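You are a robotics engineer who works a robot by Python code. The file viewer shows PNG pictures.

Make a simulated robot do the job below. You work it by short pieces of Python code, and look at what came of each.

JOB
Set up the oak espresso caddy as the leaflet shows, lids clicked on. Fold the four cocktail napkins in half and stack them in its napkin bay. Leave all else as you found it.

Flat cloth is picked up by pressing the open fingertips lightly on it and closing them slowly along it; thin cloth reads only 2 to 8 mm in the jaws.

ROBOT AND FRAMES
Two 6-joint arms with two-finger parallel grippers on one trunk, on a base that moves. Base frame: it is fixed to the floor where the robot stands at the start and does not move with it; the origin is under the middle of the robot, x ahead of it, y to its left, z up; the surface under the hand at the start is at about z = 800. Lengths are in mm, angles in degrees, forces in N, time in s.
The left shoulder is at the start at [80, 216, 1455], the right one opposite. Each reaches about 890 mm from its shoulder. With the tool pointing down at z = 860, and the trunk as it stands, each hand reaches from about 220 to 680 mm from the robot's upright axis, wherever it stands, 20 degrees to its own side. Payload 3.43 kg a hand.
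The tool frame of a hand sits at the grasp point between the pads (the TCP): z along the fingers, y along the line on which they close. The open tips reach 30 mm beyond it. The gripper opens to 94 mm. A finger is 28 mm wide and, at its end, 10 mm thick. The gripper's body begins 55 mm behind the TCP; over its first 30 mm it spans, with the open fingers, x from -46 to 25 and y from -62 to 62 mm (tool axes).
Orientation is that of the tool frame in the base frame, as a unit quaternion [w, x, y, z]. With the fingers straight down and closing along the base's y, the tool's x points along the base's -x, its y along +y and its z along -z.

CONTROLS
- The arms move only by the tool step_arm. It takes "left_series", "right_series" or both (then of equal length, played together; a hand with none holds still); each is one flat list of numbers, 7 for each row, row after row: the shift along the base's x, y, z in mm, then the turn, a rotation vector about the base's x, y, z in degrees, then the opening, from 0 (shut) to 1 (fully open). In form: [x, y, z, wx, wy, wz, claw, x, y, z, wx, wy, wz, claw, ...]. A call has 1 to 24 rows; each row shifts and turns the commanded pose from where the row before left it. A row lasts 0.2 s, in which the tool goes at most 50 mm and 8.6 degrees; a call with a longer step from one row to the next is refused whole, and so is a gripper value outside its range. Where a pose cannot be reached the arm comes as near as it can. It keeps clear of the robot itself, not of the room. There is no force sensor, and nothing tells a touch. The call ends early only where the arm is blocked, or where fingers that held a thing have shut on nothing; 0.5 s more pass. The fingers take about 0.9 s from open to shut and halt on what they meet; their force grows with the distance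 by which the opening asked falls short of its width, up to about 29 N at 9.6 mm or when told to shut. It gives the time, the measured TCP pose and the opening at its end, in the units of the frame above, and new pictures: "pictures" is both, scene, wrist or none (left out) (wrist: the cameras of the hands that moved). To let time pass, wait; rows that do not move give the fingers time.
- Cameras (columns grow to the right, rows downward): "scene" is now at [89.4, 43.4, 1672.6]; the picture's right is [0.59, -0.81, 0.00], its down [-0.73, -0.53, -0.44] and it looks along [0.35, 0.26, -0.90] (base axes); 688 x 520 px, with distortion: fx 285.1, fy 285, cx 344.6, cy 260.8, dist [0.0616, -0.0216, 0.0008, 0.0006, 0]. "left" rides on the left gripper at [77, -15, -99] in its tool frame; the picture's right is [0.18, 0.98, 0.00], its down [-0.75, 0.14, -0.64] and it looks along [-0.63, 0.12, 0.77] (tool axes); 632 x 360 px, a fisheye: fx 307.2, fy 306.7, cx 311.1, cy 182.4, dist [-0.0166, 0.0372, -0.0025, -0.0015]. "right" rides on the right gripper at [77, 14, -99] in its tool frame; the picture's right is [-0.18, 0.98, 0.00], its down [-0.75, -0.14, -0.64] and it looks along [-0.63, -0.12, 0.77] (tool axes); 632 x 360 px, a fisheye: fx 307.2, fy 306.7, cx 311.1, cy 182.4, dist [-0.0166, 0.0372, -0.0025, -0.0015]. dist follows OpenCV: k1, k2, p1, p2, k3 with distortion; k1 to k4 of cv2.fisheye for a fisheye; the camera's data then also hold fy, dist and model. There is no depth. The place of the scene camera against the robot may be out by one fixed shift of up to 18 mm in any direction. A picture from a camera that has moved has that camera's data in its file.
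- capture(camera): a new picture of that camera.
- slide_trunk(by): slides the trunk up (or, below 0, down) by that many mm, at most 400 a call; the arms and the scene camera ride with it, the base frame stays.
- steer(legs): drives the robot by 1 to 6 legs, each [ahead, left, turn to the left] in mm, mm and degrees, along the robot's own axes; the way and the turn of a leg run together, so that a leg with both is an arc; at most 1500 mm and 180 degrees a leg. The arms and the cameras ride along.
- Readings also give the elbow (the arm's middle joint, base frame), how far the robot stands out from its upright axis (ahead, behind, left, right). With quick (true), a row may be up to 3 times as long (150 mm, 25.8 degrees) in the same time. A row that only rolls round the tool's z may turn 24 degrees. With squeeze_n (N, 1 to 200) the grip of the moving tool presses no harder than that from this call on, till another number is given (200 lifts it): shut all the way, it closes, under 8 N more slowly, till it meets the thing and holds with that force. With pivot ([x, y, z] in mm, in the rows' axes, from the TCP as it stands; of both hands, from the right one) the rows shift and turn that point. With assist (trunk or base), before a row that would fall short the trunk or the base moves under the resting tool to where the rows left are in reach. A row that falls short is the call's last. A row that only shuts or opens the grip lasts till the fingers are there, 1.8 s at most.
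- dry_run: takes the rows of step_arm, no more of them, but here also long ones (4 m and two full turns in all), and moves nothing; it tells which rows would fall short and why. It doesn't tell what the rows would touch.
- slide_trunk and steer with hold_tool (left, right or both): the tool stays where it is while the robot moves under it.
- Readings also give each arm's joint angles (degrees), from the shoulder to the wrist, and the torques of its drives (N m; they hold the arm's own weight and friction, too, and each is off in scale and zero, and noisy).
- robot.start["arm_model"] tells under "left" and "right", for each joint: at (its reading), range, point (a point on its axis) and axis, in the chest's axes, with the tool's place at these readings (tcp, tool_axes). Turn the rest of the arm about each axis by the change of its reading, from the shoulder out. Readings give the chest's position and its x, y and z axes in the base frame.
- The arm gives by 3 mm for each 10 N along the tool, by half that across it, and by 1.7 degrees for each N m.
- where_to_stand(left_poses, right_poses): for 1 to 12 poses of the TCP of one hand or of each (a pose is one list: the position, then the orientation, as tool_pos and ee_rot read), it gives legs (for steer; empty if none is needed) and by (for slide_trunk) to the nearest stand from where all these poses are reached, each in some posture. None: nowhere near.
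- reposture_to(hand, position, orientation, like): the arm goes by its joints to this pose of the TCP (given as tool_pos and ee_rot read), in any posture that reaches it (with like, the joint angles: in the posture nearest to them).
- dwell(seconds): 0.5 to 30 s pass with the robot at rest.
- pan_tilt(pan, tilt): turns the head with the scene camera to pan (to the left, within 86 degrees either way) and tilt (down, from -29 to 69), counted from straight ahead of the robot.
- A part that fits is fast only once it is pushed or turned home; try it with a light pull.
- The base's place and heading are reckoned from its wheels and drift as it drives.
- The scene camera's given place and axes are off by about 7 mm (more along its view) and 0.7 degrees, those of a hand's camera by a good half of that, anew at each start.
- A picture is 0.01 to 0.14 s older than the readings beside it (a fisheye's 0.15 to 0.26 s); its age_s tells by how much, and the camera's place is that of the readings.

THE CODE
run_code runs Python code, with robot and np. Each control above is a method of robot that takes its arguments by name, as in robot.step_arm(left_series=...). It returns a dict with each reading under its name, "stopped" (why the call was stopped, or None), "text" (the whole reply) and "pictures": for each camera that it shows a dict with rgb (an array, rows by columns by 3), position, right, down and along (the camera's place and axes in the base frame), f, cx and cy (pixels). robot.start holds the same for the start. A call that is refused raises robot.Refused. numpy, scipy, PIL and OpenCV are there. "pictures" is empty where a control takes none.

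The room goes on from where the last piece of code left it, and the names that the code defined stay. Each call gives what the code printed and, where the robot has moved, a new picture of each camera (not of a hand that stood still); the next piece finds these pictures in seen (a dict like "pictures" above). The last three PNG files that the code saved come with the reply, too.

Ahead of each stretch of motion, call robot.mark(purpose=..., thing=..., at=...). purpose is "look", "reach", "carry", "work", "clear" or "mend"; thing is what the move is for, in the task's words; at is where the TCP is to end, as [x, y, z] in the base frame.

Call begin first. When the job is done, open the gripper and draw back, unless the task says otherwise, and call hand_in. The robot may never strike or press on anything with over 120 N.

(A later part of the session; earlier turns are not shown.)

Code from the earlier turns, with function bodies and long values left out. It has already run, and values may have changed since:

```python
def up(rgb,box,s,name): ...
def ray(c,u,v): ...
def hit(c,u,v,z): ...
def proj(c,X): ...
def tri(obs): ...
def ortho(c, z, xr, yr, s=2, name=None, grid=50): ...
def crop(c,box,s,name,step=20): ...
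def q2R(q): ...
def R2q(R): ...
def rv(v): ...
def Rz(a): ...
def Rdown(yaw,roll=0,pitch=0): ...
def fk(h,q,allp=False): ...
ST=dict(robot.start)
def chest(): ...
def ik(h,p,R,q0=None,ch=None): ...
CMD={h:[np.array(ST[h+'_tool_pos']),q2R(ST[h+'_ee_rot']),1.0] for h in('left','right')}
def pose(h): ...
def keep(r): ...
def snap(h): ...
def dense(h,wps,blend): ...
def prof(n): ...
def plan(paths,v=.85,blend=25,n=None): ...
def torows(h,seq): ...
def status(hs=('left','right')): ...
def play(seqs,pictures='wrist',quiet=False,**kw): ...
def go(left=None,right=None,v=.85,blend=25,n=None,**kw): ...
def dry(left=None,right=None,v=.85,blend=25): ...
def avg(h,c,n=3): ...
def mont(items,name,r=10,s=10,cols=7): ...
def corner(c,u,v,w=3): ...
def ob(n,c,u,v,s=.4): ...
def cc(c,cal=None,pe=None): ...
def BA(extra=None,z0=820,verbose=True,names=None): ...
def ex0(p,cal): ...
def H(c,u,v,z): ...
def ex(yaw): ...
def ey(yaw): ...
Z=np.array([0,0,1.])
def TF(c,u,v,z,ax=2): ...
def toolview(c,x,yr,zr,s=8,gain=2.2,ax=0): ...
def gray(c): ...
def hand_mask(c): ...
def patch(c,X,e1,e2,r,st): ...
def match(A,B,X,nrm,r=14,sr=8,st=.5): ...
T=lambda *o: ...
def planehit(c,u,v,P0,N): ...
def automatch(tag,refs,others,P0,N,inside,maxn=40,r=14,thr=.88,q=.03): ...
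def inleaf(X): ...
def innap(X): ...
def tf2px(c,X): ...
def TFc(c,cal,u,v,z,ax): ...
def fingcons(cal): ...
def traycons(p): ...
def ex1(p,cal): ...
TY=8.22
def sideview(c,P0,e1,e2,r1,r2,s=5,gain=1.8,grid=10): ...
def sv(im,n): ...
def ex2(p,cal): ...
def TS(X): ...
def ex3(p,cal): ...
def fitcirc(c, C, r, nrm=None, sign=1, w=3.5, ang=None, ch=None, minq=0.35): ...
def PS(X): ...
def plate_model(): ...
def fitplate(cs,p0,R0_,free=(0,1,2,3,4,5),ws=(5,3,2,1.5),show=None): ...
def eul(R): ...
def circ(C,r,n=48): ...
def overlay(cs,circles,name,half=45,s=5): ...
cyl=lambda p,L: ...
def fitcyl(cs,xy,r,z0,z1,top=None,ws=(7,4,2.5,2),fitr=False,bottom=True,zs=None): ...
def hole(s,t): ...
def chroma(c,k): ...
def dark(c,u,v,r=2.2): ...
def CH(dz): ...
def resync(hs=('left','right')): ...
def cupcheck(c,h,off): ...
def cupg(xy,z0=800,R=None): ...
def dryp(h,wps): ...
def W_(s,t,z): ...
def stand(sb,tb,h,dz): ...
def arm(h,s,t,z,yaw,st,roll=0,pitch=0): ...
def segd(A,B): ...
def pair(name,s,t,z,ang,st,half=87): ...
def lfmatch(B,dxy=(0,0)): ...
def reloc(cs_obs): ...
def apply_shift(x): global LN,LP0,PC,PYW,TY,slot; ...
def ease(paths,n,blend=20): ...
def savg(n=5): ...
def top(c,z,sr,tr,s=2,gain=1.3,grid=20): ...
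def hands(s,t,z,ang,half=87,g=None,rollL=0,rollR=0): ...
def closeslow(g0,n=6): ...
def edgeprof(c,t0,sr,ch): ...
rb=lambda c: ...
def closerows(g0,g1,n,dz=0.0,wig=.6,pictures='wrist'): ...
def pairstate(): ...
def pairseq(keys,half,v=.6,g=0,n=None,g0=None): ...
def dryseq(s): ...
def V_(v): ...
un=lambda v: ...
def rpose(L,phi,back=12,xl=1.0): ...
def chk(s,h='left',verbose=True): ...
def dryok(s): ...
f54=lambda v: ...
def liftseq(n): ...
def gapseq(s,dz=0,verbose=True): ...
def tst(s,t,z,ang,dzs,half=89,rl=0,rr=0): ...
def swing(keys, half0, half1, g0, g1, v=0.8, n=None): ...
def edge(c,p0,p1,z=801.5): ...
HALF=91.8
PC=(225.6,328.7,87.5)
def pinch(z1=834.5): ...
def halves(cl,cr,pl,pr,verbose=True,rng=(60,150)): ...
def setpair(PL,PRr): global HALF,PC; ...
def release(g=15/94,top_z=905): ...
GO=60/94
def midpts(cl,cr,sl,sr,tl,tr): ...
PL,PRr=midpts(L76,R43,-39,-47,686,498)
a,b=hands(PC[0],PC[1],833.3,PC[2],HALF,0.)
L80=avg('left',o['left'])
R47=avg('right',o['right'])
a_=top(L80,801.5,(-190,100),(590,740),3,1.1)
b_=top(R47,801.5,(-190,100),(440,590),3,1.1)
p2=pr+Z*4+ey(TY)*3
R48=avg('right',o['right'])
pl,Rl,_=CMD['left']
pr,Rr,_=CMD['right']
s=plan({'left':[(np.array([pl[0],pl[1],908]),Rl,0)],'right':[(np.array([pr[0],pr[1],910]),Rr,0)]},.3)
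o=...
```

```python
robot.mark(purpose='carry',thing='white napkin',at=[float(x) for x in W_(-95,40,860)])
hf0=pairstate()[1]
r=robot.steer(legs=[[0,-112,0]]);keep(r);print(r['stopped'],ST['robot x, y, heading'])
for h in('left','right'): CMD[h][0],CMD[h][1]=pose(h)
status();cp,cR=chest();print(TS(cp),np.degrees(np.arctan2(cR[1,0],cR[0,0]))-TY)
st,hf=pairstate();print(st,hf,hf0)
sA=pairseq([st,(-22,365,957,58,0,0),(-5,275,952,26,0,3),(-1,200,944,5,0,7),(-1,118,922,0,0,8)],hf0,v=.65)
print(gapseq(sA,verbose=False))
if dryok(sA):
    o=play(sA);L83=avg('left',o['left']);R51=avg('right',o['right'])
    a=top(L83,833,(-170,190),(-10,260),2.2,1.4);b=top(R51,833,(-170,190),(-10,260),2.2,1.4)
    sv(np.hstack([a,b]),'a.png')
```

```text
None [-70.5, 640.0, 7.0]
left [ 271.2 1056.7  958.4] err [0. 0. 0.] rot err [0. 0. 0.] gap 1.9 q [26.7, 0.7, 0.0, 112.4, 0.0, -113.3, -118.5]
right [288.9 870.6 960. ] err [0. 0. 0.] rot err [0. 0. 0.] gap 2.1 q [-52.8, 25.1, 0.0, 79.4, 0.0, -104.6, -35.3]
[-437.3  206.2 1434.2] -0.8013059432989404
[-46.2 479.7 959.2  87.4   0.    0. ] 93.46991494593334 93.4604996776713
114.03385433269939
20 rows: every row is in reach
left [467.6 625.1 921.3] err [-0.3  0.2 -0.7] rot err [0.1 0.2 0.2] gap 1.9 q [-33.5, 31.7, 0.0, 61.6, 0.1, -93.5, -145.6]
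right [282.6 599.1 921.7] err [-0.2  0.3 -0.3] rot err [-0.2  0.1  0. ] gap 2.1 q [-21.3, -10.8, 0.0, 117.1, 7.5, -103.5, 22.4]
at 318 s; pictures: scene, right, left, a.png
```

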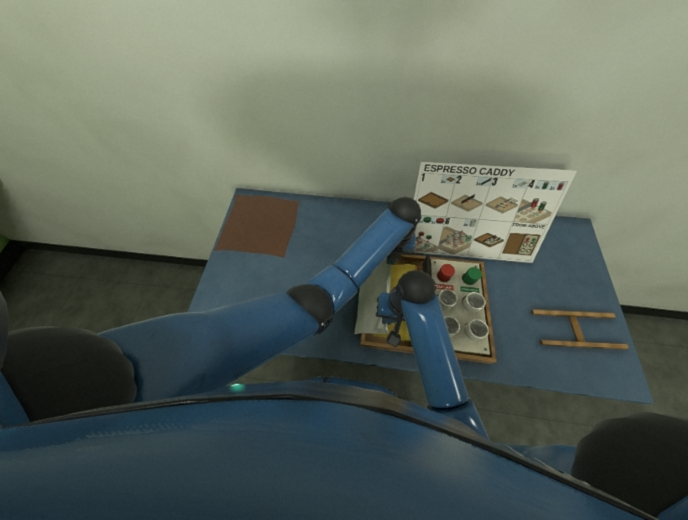

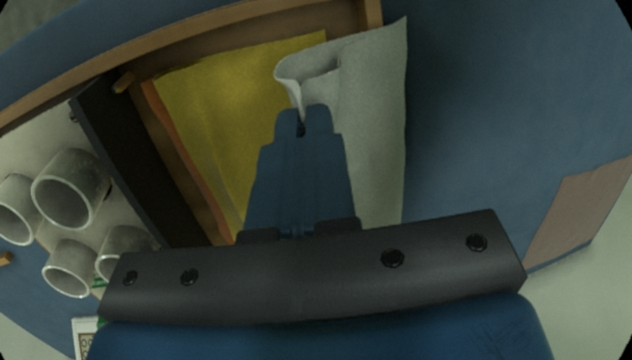

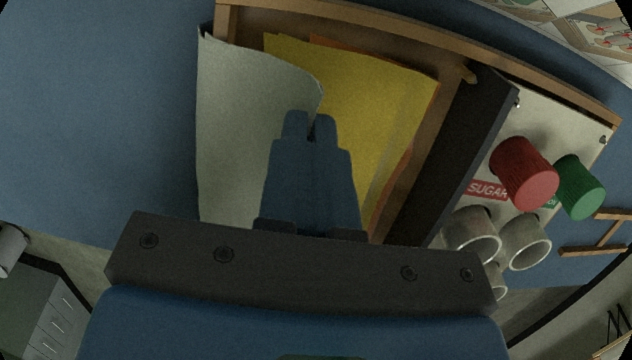

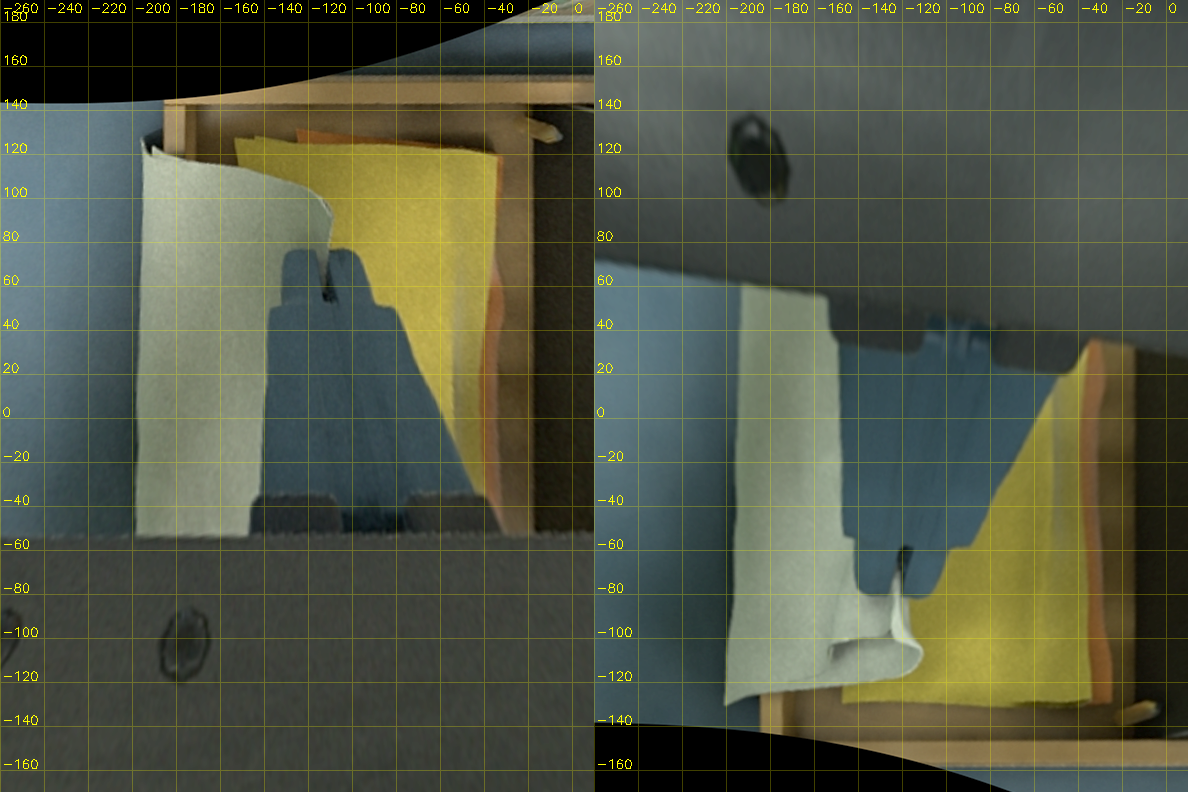

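```python
r=robot.slide_trunk(by=-45);keep(r);resync();status()
st,hf=pairstate();st[5]=8;print(st,hf)
sC=pairseq([st,(0,75,873,0,0,5),(1,40,860,0,0,2)],hf0,v=.3)
print(gapseq(sC,verbose=False))
if dryok(sC):
    o=play(sC);L84=avg('left',o['left']);R52=avg('right',o['right'])
    a=top(L84,823,(-160,160),(-10,200),2.8,1.4);b=top(R52,823,(-160,160),(-10,200),2.8,1.4)
    sv(np.hstack([a,b]),'a.png')
```

```text
left [467.9 625.  877.2] err [0. 0. 0.] rot err [-0.   0.2  0.2] gap 1.9 q [-33.5, 31.8, 0.0, 61.6, 0.1, -93.5, -145.6]
right [282.5 599.4 877.3] err [0. 0. 0.] rot err [-0.3  0.1  0. ] gap 2.1 q [-21.3, -10.7, 0.0, 117.1, 7.5, -103.6, 22.5]
[ -1.1 118.4 877.2  -0.2   0.    8. ] 93.57953836175939
129.19705097611703
8 rows: every row is in reach
left [481.  548.  859.6] err [ 0.3  0.1 -0.4] rot err [0.1 0.2 0.1] gap 1.9 q [-39.6, 46.1, 0.0, 32.3, 0.1, -78.6, -139.5]
right [295.8 521.2 860. ] err [ 0.1 -0.6  0. ] rot err [ 0.1 -0.1  0.1] gap 2.1 q [-9.4, -13.3, 0.0, 116.6, 2.1, -102.8, 8.9]
at 321 s; pictures: scene, right, left, a.png
```

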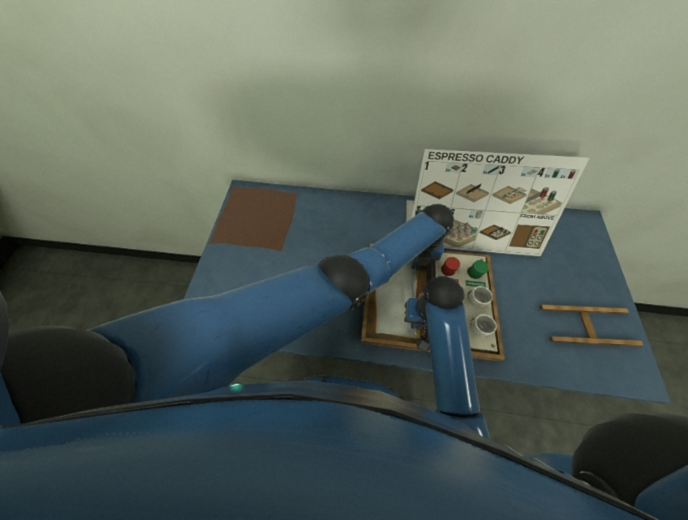

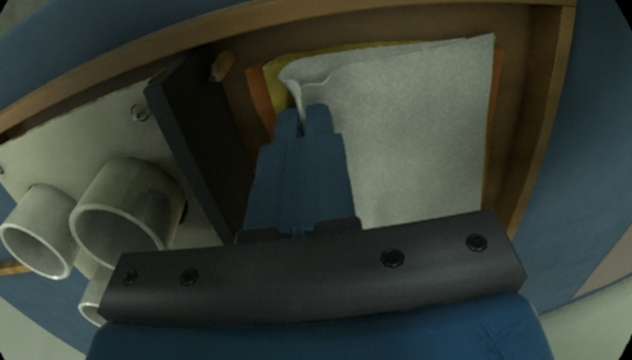

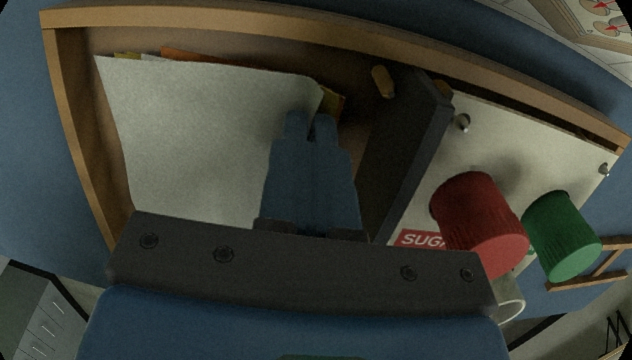

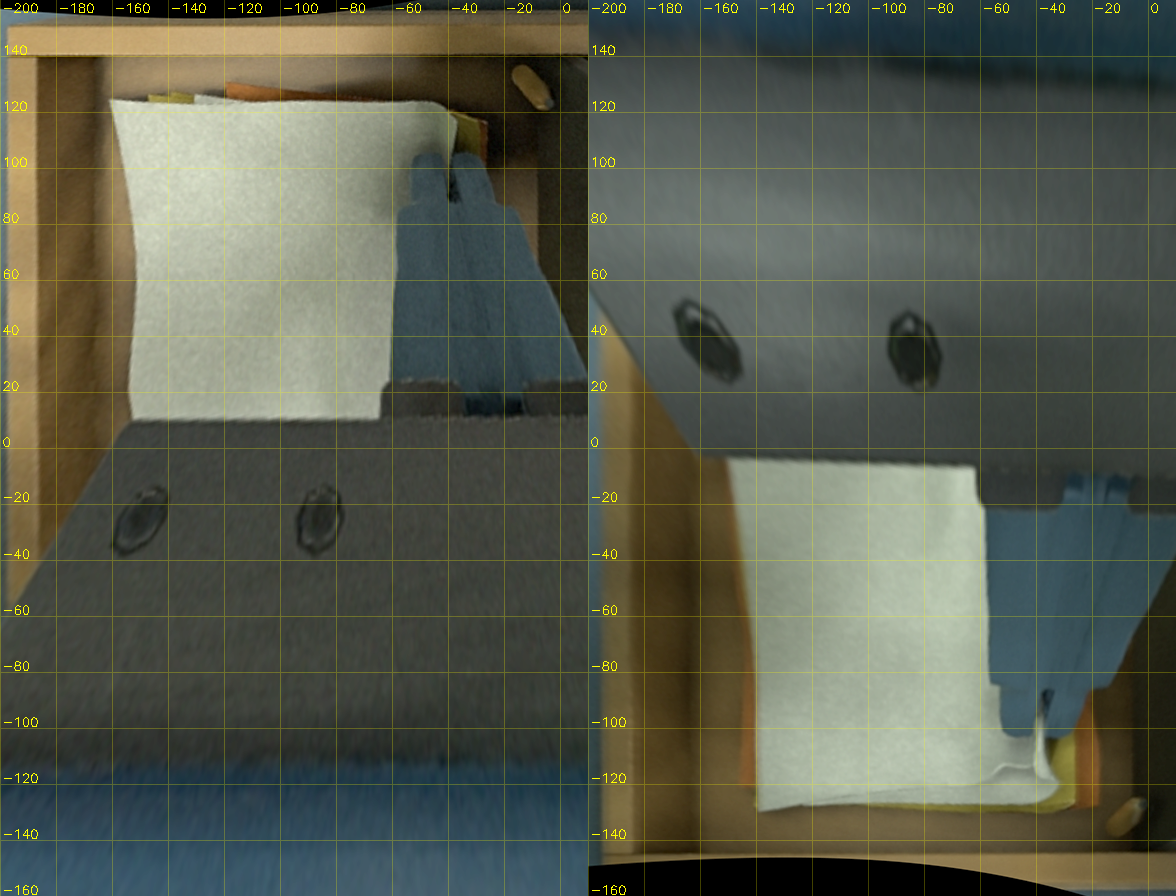

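```python
robot.mark(purpose='clear',thing='white napkin',at=[float(x) for x in W_(-92,52,903)])
o=release(top_z=903);L85=avg('left',o['left']);R53=avg('right',o['right'])
a=top(L85,823,(-160,160),(-10,200),2.8,1.4);b=top(R53,823,(-160,160),(-10,200),2.8,1.4)
sv(np.hstack([a,b]),'a.png')
cp,cR=chest();print(TS(cp))
for tb in (470,520,560,594):
    for dz in (-160,-180):
        a,b=hands(235,594,829,90,92,0)
        ch=(W_(-437,tb,1455+dz),cR)
        qa,ea=ik('left',a[0],a[1],[0,30,0,60,0,-90,-90],ch);qb,eb=ik('right',b[0],b[1],[-20,30,0,60,0,-90,-60],ch)
        print(tb,dz,'L',np.round(qa[[0,1,3,5,6]]),ea,'R',np.round(qb[[0,1,3,5,6]]),eb)
```

```text
125.29026833801747
7 rows: every row is in reach
left [479.2 559.9 902.1] err [ 0.1  0.1 -0.9] rot err [-0.   0.2  0.2] gap 14.9 q [-38.7, 40.7, 0.0, 50.3, 0.1, -91.2, -140.4]
right [293.8 533.7 903.2] err [-0.2 -0.   0.2] rot err [ 0.1 -0.1  0.2] gap 14.9 q [-12.1, -11.7, 0.0, 123.0, 2.1, -110.8, 11.9]
[-437.2  207.9 1389.4]
470 -160 L [  1.  42.  52. -94. -90.] 0.0 R [-23.  62.  12. -72. -67.] 8.1
470 -180 L [  1.  42.  55. -97. -90.] 0.0 R [-23.  64.  12. -75. -67.] 3.2
520 -160 L [ -4.  43.  51. -93. -85.] 0.0 R [-19.  56.  25. -81. -72.] 0.0
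520 -180 L [ -4.  42.  55. -97. -85.] 0.0 R [-19.  53.  34. -87. -72.] 0.0
560 -160 L [ -8.  44.  48. -92. -81.] 0.0 R [-16.  50.  36. -86. -75.] 0.0
560 -180 L [ -8.  43.  52. -96. -81.] 0.0 R [-16.  49.  42. -91. -75.] 0.0
594 -160 L [-11.  45.  45. -91. -78.] 0.0 R [-13.  47.  42. -89. -78.] 0.0
594 -180 L [-11.  45.  50. -95. -78.] 0.0 R [-13.  47.  46. -93. -78.] 0.0
at 323 s; pictures: scene, right, left, a.png
```

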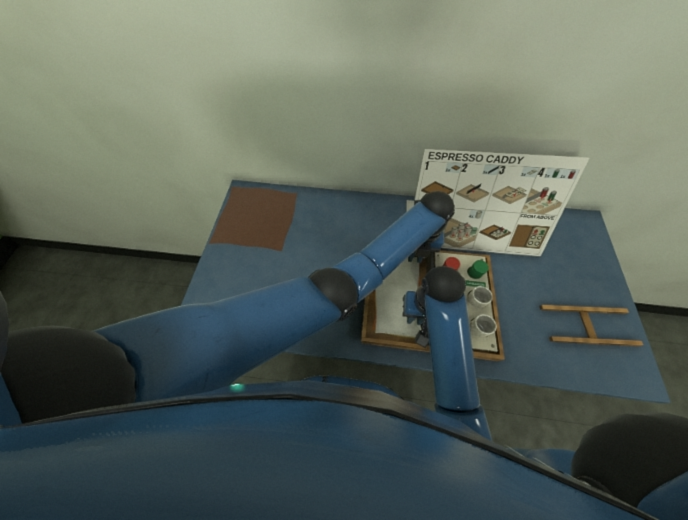

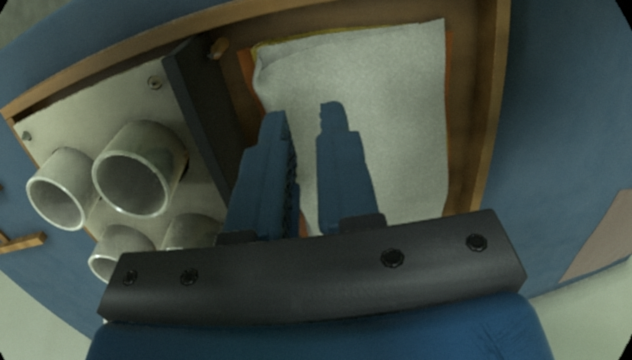

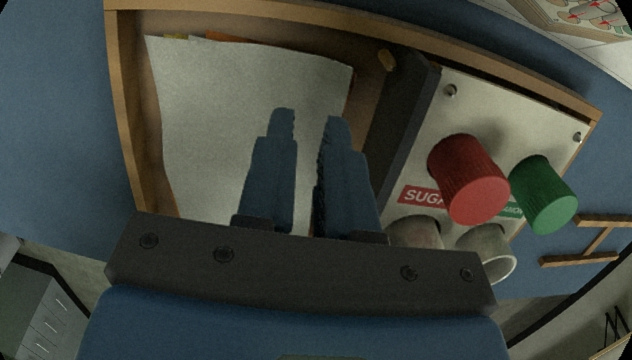

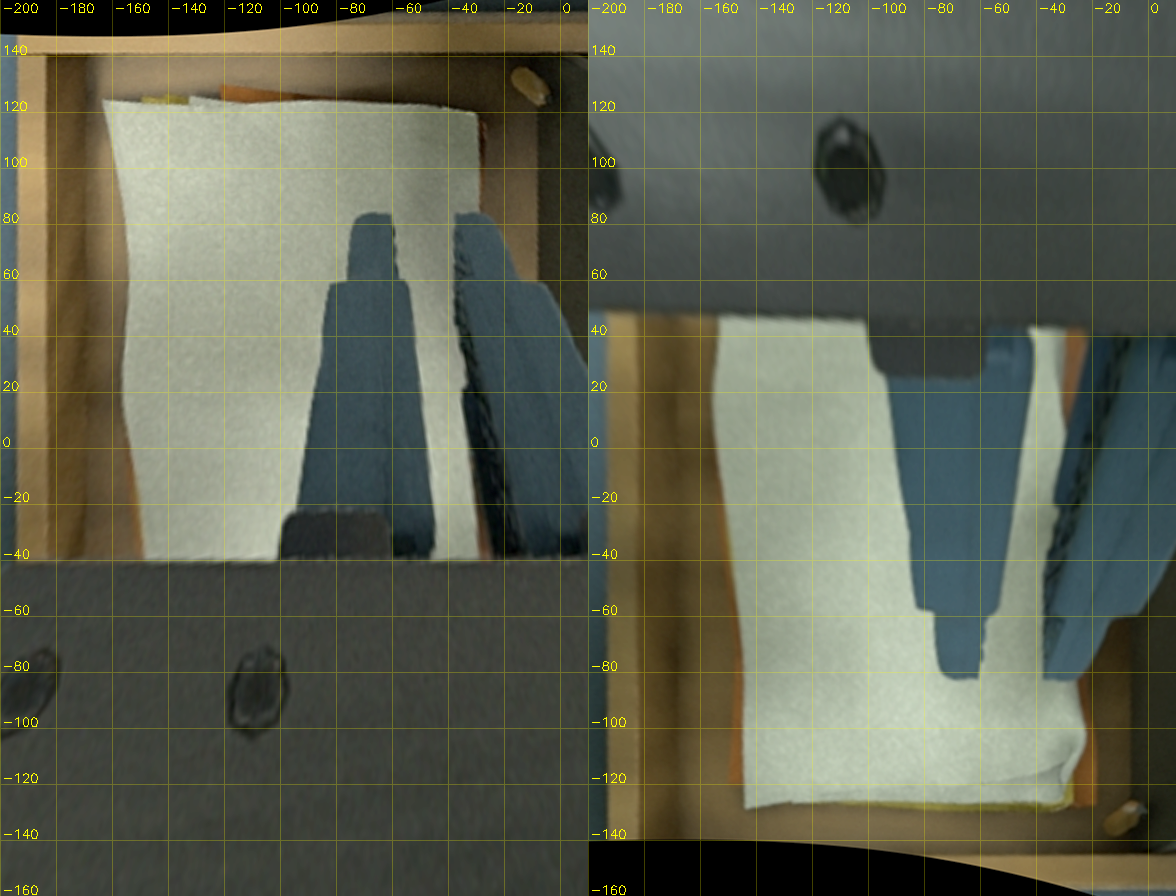

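```python
robot.mark(purpose='reach',thing='brown napkin',at=[float(x) for x in W_(235,502,830)])
r=robot.steer(legs=[[-4,345,0]]);keep(r);print(r['stopped'],ST['robot x, y, heading'])
for h in('left','right'): CMD[h][0],CMD[h][1]=pose(h)
status();cp,cR=chest();print(TS(cp),np.degrees(np.arctan2(cR[1,0],cR[0,0]))-TY)
st,hf=pairstate();st[5]=2;print(st,hf)
s=swing([st,(50,480,908,30),(150,560,945,68),(235,594,978,90)],hf,91,15/94,GO,.85)
print(gapseq(s,verbose=False))
if not r['stopped'] and dryok(s):
    o=play(s);L86=avg('left',o['left']);R54=avg('right',o['right'])
    a=top(L86,801,(85,395),(590,750),3,1.8);b=top(R54,801,(85,395),(440,600),3,1.8)
    sv(np.hstack([a,b]),'a.png')
```

```text
None [-114.4, 985.2, 7.5]
left [431.  909.6 903.7] err [0. 0. 0.] rot err [0. 0. 0.] gap 14.9 q [-38.7, 40.7, 0.0, 50.5, 0.1, -91.3, -140.4]
right [245.7 882.4 903.5] err [0. 0. 0.] rot err [0. 0. 0.] gap 14.9 q [-12.1, -11.7, 0.0, 122.9, 2.1, -110.7, 11.9]
[-437.1  560.2 1389.4] -0.5525656963439127
[  2.1 404.5 903.6   0.3   0.    2. ] 93.64284542878865
128.4833817333226
15 rows: every row is in reach
left [ 530.5 1204.8  977.5] err [ 0.7 -1.4 -0.5] rot err [-0.1  0.4 -0. ] gap 60.1 q [-7.9, 44.1, 0.0, 57.5, 0.0, -102.1, -81.6]
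right [ 556.1 1024.9  977.1] err [ 0.8 -1.1 -0.9] rot err [-0.3 -0.   0.1] gap 59.8 q [-15.9, 48.5, 0.0, 49.0, -0.3, -97.6, -74.8]
at 329 s; pictures: scene, right, left, a.png
```

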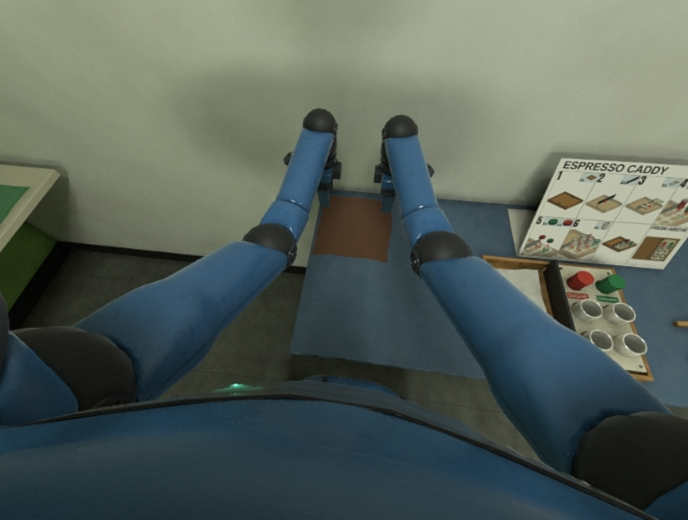

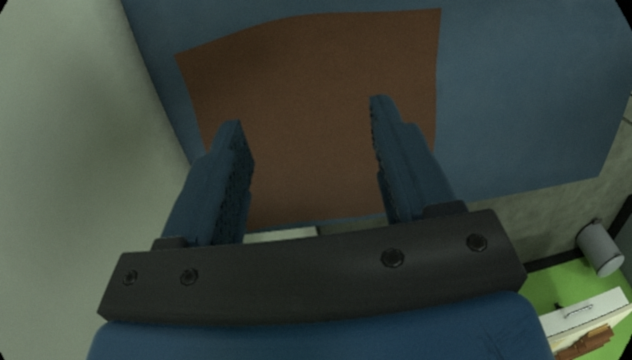

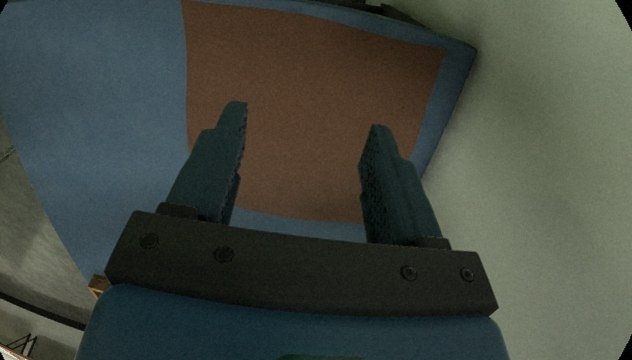

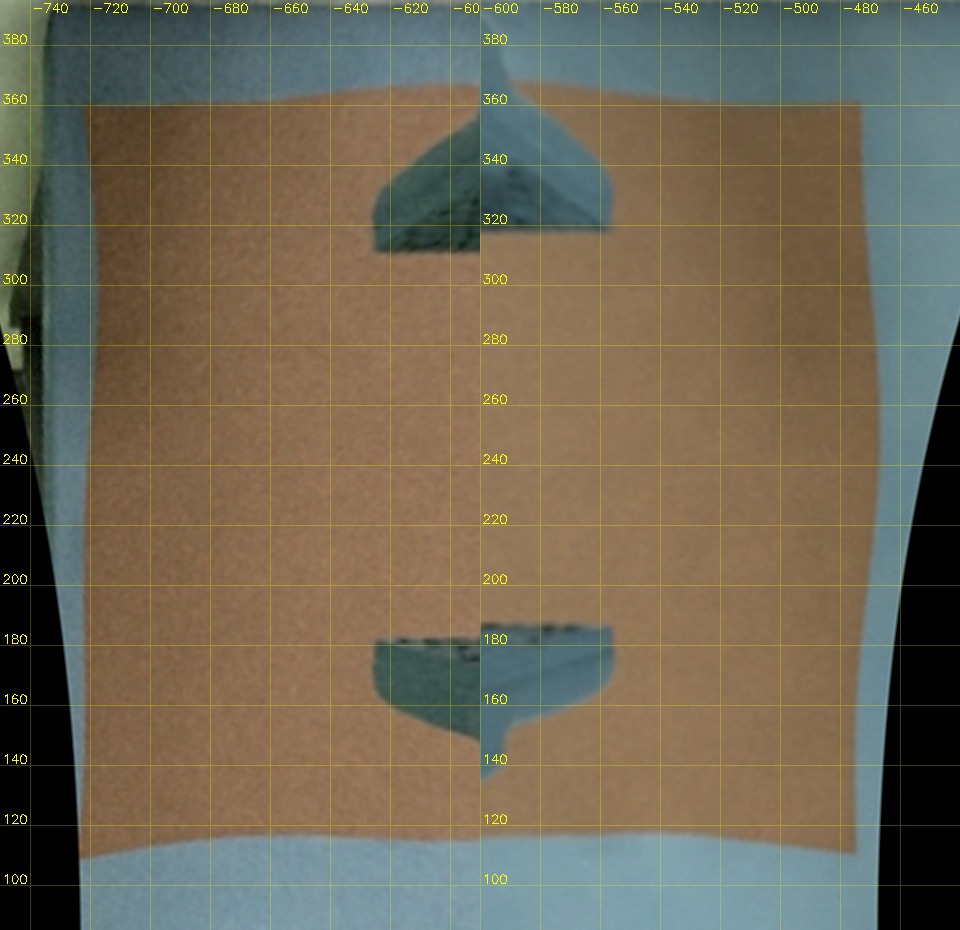

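```python
def midpts(cl,cr,sl,sr,tl,tr):
    hl=halves(cl,cr,(sl,tl),(sr,tr),rng=(110,138));ml,mr=np.mean(hl[0]),np.mean(hl[1])
    el=edge(cl,(ml,tl+22),(ml,tl+40))[0][1];er=edge(cr,(mr,tr-44),(mr,tr-22))[0][1]
    print('mids',ml,mr,'ends',el,er);return (float(ml),float(el-34)),(float(mr),float(er+34))
PL,PRr=midpts(L86,R54,237,237,688,500);setpair(PL,PRr)
if abs(PL[1]-687)<4 and abs(PRr[1]-501)<4 and abs(PL[0]-237)<3 and abs(PRr[0]-237)<3:
    r=robot.slide_trunk(by=-105);keep(r);resync()
    a,b=hands(PC[0],PC[1],829.2,PC[2],HALF,GO,.08,.1);a1,b1=hands(PC[0],PC[1],842,PC[2],HALF,GO,.08,.1)
    s=plan({'left':[a1,a],'right':[b1,b]},.28,blend=5)
    if dryok(s):
        robot.mark(purpose='work',thing='fold the brown napkin',at=[float(x) for x in b[0]])
        s['left']+=[a,(a[0],a[1],49/94),(a[0],a[1],38/94)];s['right']+=[b,(b[0],b[1],49/94),(b[0],b[1],38/94)]
        o=play(s);L87=avg('left',o['left']);R55=avg('right',o['right']);halves(L87,R55,PL,PRr,rng=(70,138))
        br=lambda c:{**c,'rgb':np.clip(c['rgb']*1.7,0,255).astype(np.uint8)}
        crop(br(L87),(160,0,460,240),3,'a.png');crop(br(R55),(160,0,460,240),3,'b.png')
```

```text
near/far edges L (np.float64(114.9), np.float64(360.4)) R (np.float64(113.6), np.float64(359.6)) | from centre L 122.1 123.4 R 123.4 122.6
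mids 237.64999999999998 236.60000000000002 ends 721.4 467.1
(237.125, 594.25, 89.67708034624363) 93.15147945685025
5 rows: every row is in reach
left [ 532.4 1208.5  831.4] err [ 0.3 -0.5  2.2] rot err [ 0.1 -0.2 -0.2] gap 37.4 q [-7.6, 44.1, 0.0, 50.2, -0.1, -94.2, -82.3]
right [ 557.1 1023.7  831.1] err [-0.  -0.7  1.9] rot err [-0.1 -0.2 -0.2] gap 37.6 q [-15.7, 49.5, 0.0, 39.8, -0.1, -89.3, -74.4]
near/far edges L (np.float64(120.7), np.float64(357.3)) R (np.float64(116.4), np.float64(348.8)) | from centre L 116.9 119.7 R 120.2 112.2
at 334 s; pictures: scene, right, left, a.png, b.png
```

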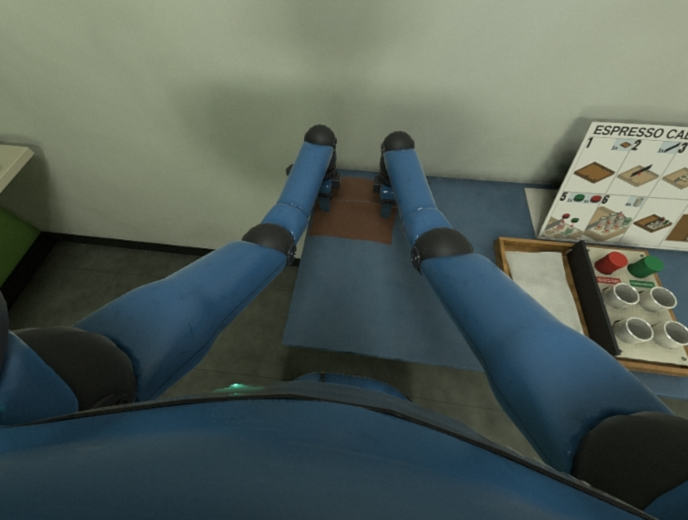

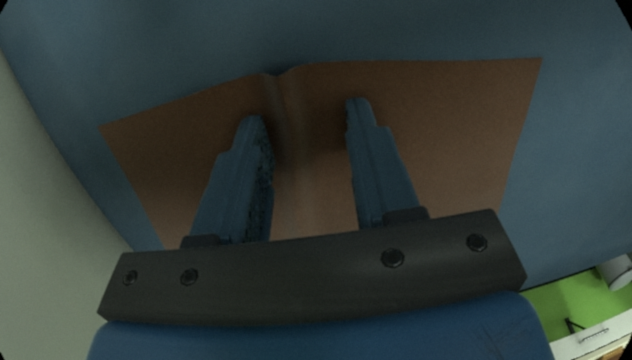

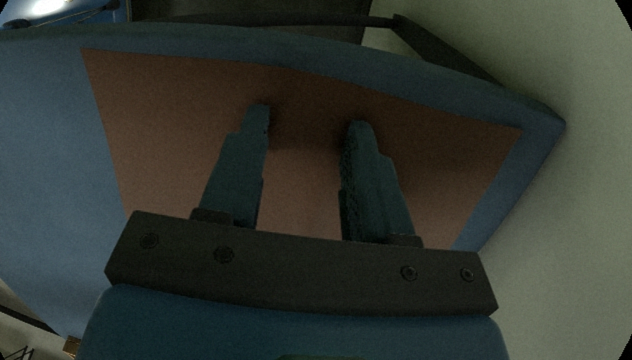

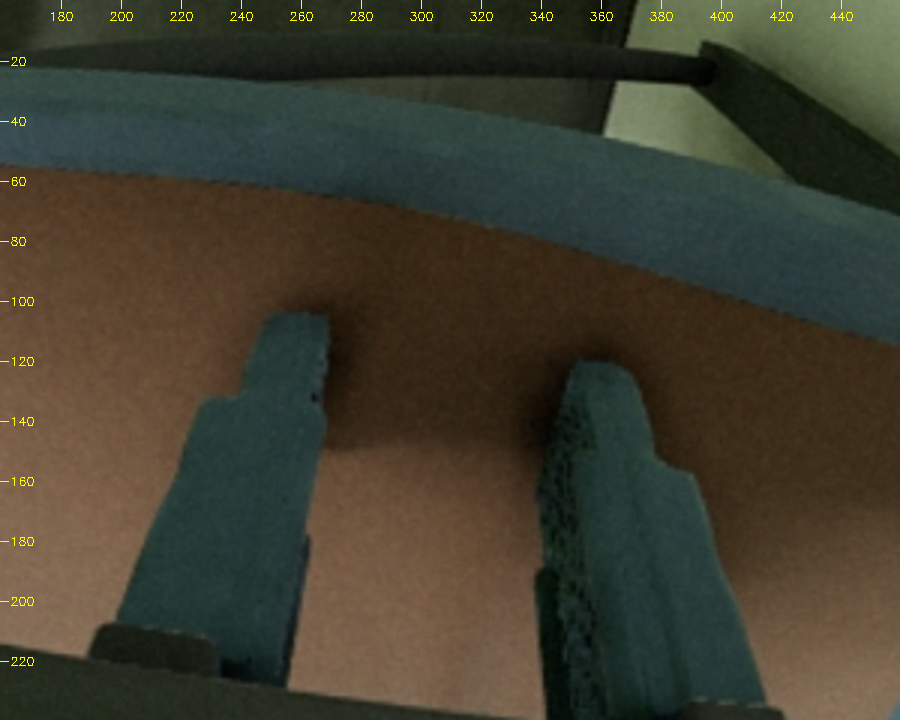

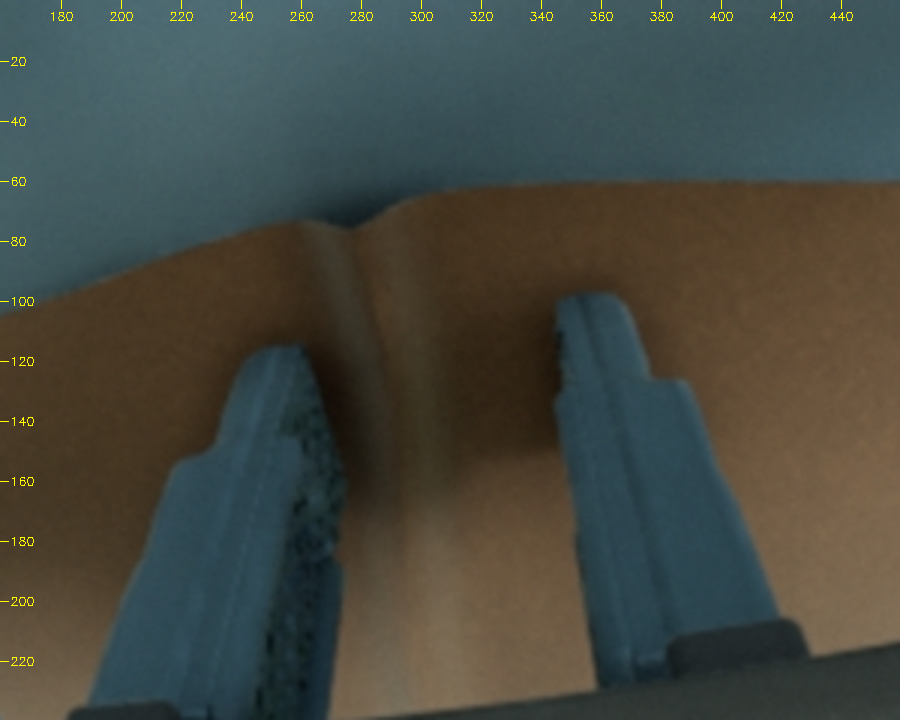

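```python
def tiltclose(rl,rr,g0,g1,z=829.0):
    a,b=hands(PC[0],PC[1],z,PC[2],HALF,g0/94,rl,rr)
    return play({'left':[a,(a[0],a[1],g1/94)],'right':[b,(b[0],b[1],g1/94)]})
o=tiltclose(.2,-.35,38,25);L88=avg('left',o['left']);R56=avg('right',o['right']);halves(L88,R56,PL,PRr,rng=(70,138))
crop(br(L88),(200,20,420,220),4,'a.png');crop(br(R56),(200,20,420,220),4,'b.png')
```

```text
left [ 532.6 1208.4  831.4] err [ 0.5 -0.6  2.4] rot err [ 0.1 -0.1 -0.2] gap 25.4 q [-7.5, 44.4, 0.0, 49.6, -0.1, -94.1, -82.4]
right [ 556.7 1023.7  831.1] err [-0.4 -0.7  2.1] rot err [-0.1  0.3 -0.2] gap 25.6 q [-15.7, 49.4, 0.0, 39.9, -0.1, -89.3, -74.4]
near/far edges L (np.float64(121.5), np.float64(353.3)) R (np.float64(120.7), np.float64(343.7)) | from centre L 116.1 115.7 R 115.9 107.1
at 335 s; pictures: scene, right, left, a.png, b.png
```

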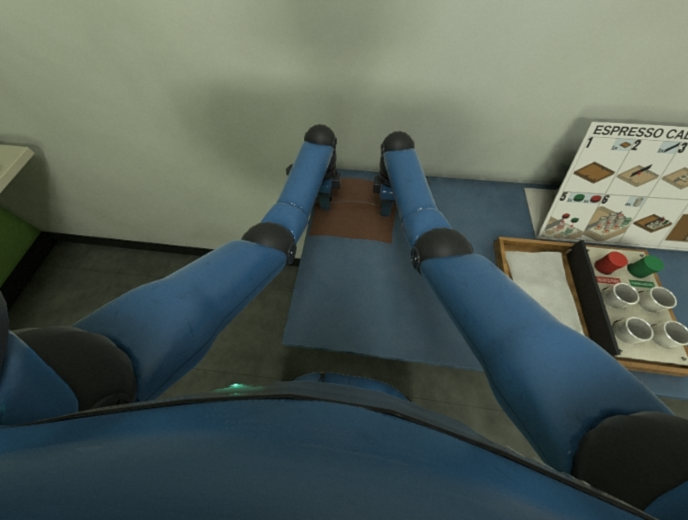

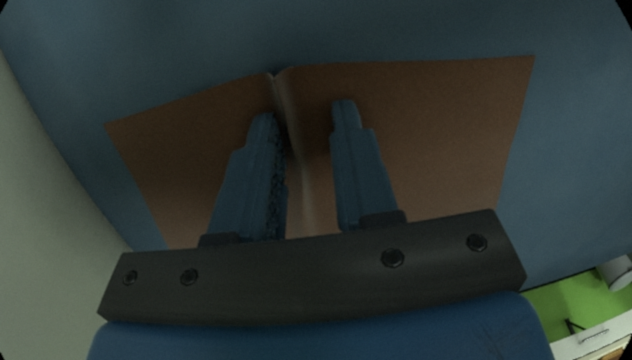

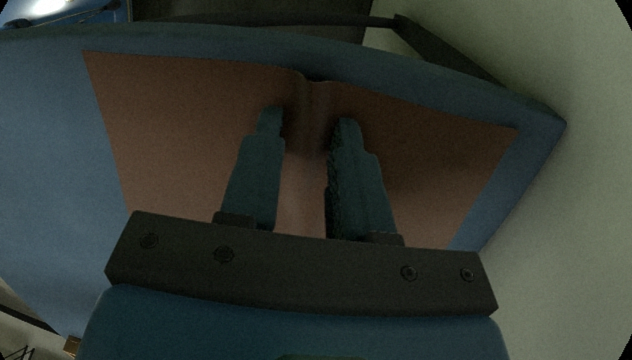

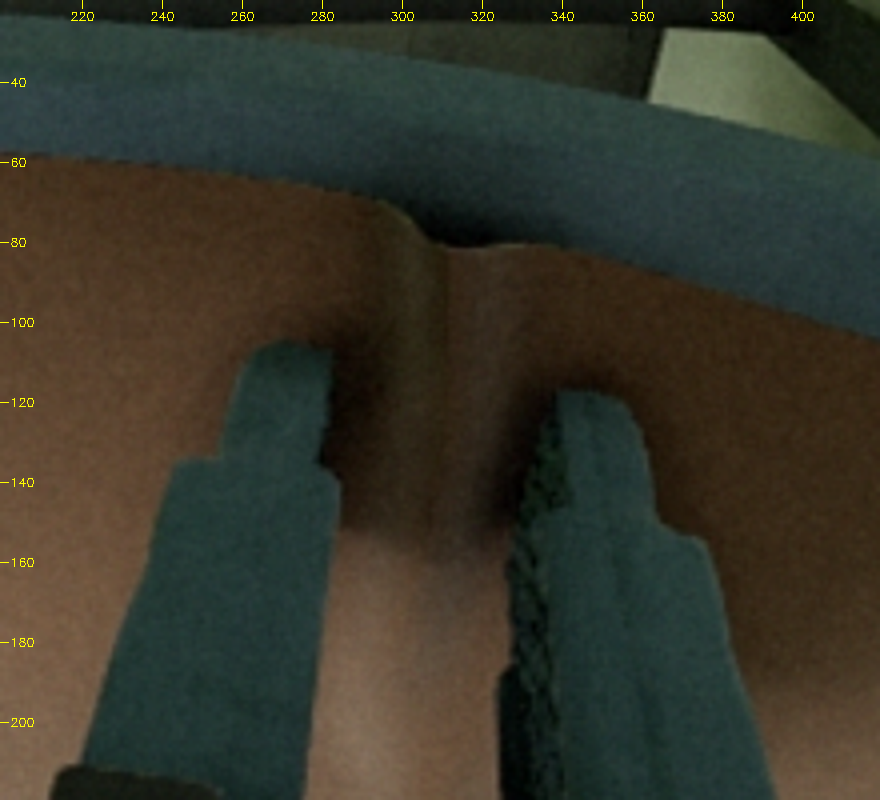

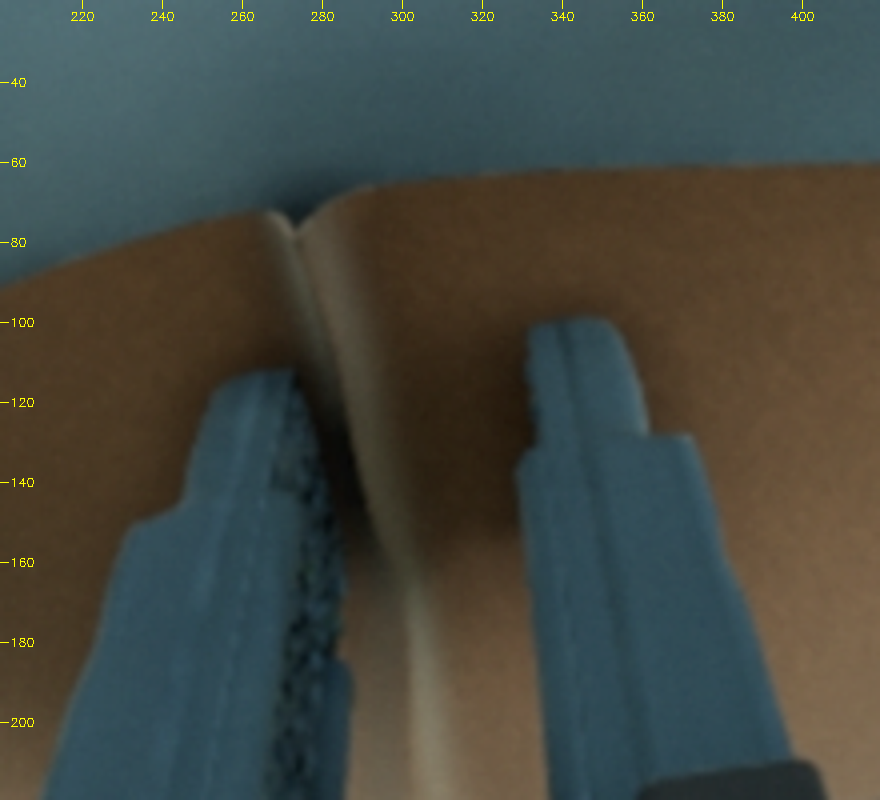

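```python
o=tiltclose(.1,-.5,25,11);L89=avg('left',o['left']);R57=avg('right',o['right']);halves(L89,R57,PL,PRr,rng=(70,138))
crop(br(L89),(220,30,400,200),4.5,'a.png');crop(br(R57),(220,30,400,200),4.5,'b.png')
```

```text
left [ 532.  1208.4  831.4] err [-0.1 -0.6  2.4] rot err [ 0.1 -0.  -0.2] gap 11.5 q [-7.5, 44.3, 0.0, 49.8, -0.1, -94.2, -82.4]
right [ 556.5 1024.   831.1] err [-0.6 -0.4  2.1] rot err [-0.1  0.2 -0. ] gap 11.8 q [-15.8, 49.2, 0.0, 40.3, -0.2, -89.3, -74.4]
near/far edges L (np.float64(123.7), np.float64(349.8)) R (np.float64(123.7), np.float64(336.5)) | from centre L 113.9 112.2 R 112.9 99.9
at 336 s; pictures: scene, right, left, a.png, b.png
```

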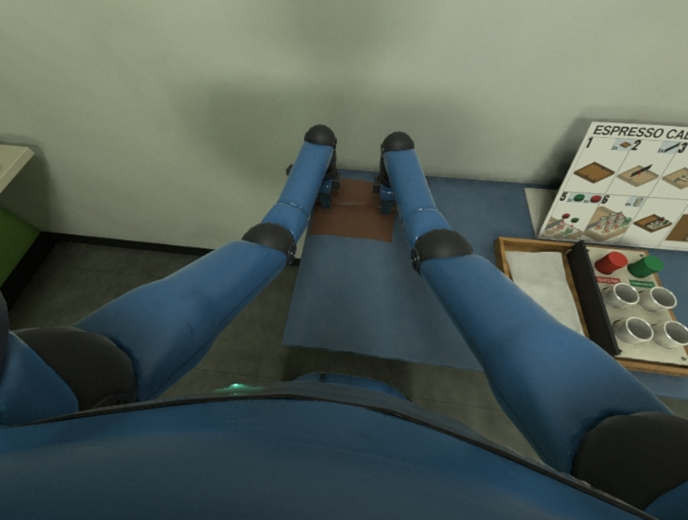

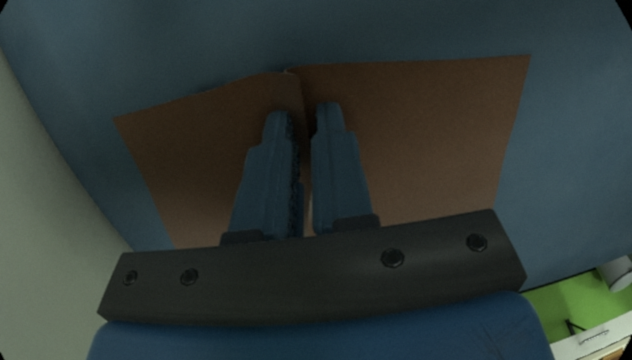

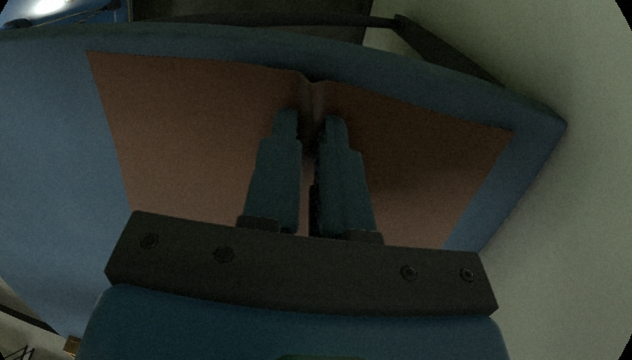

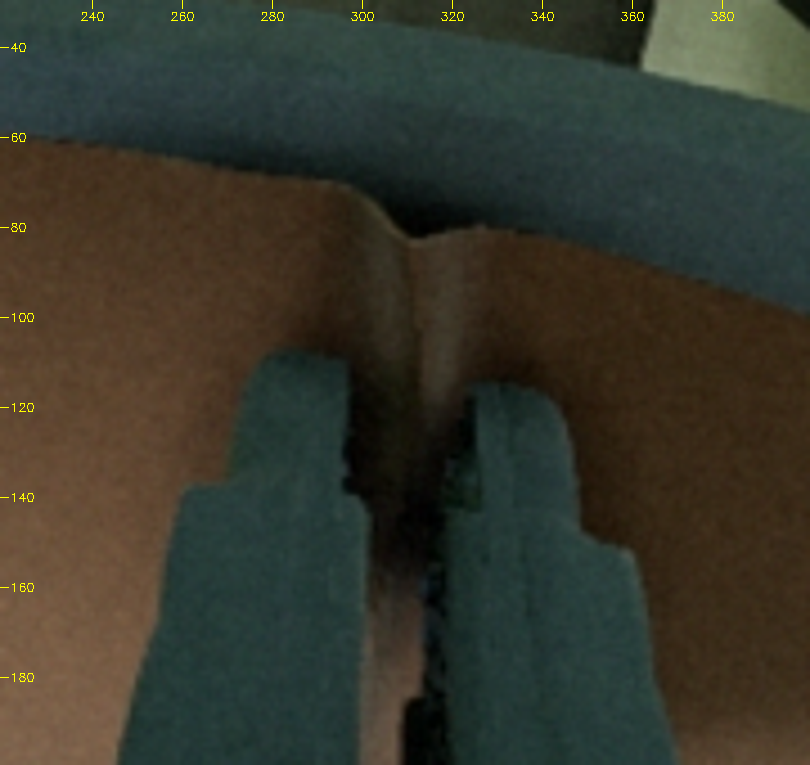

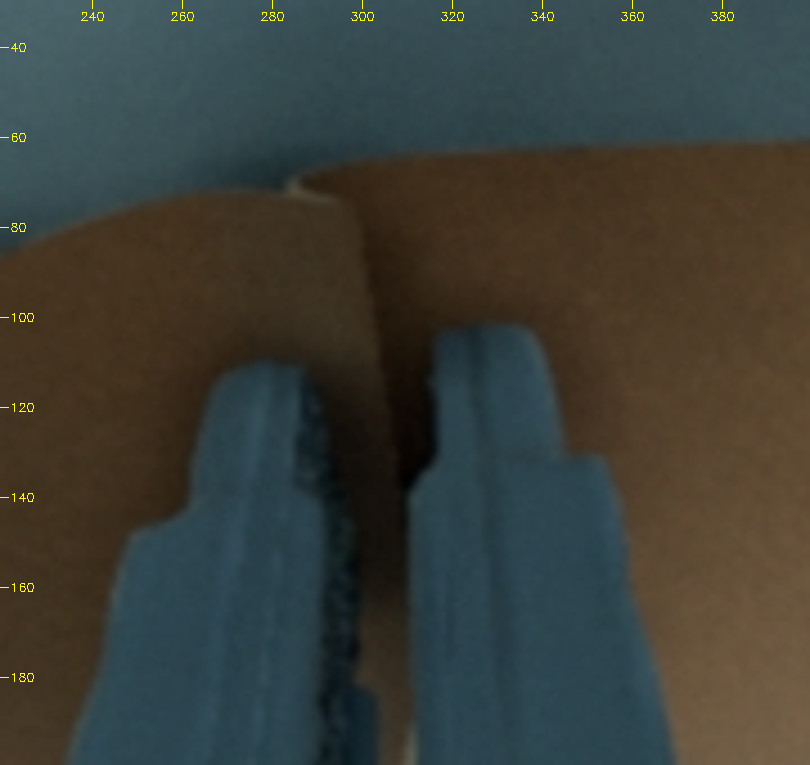

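```python
a,b=hands(PC[0],PC[1],830.6,PC[2],HALF,5/94,.05,-.1);a2,b2=hands(PC[0],PC[1],832,PC[2],HALF,0.,0,0)
o=play({'left':[a,a2,a2],'right':[b,b2,b2]});L90=avg('left',o['left']);R58=avg('right',o['right']);halves(L90,R58,PL,PRr,rng=(70,138))
crop(br(L90),(220,30,400,200),4.5,'a.png');crop(br(R58),(220,30,400,200),4.5,'b.png')
```

```text
left [ 531.5 1208.2  831.5] err [-0.6 -0.8 -0.5] rot err [ 0.2  0.  -0.2] gap 2.1 q [-7.6, 43.7, 0.0, 51.0, -0.1, -94.7, -82.3]
right [ 556.4 1024.   831.7] err [-0.7 -0.4 -0.3] rot err [-0.2  0.2 -0. ] gap 2.1 q [-15.8, 49.4, 0.0, 40.2, -0.1, -89.9, -74.4]
near/far edges L (np.float64(126.2), np.float64(345.0)) R (np.float64(117.9), np.float64(330.2)) | from centre L 111.4 107.4 R 118.7 93.6
at 337 s; pictures: scene, right, left, a.png, b.png
```

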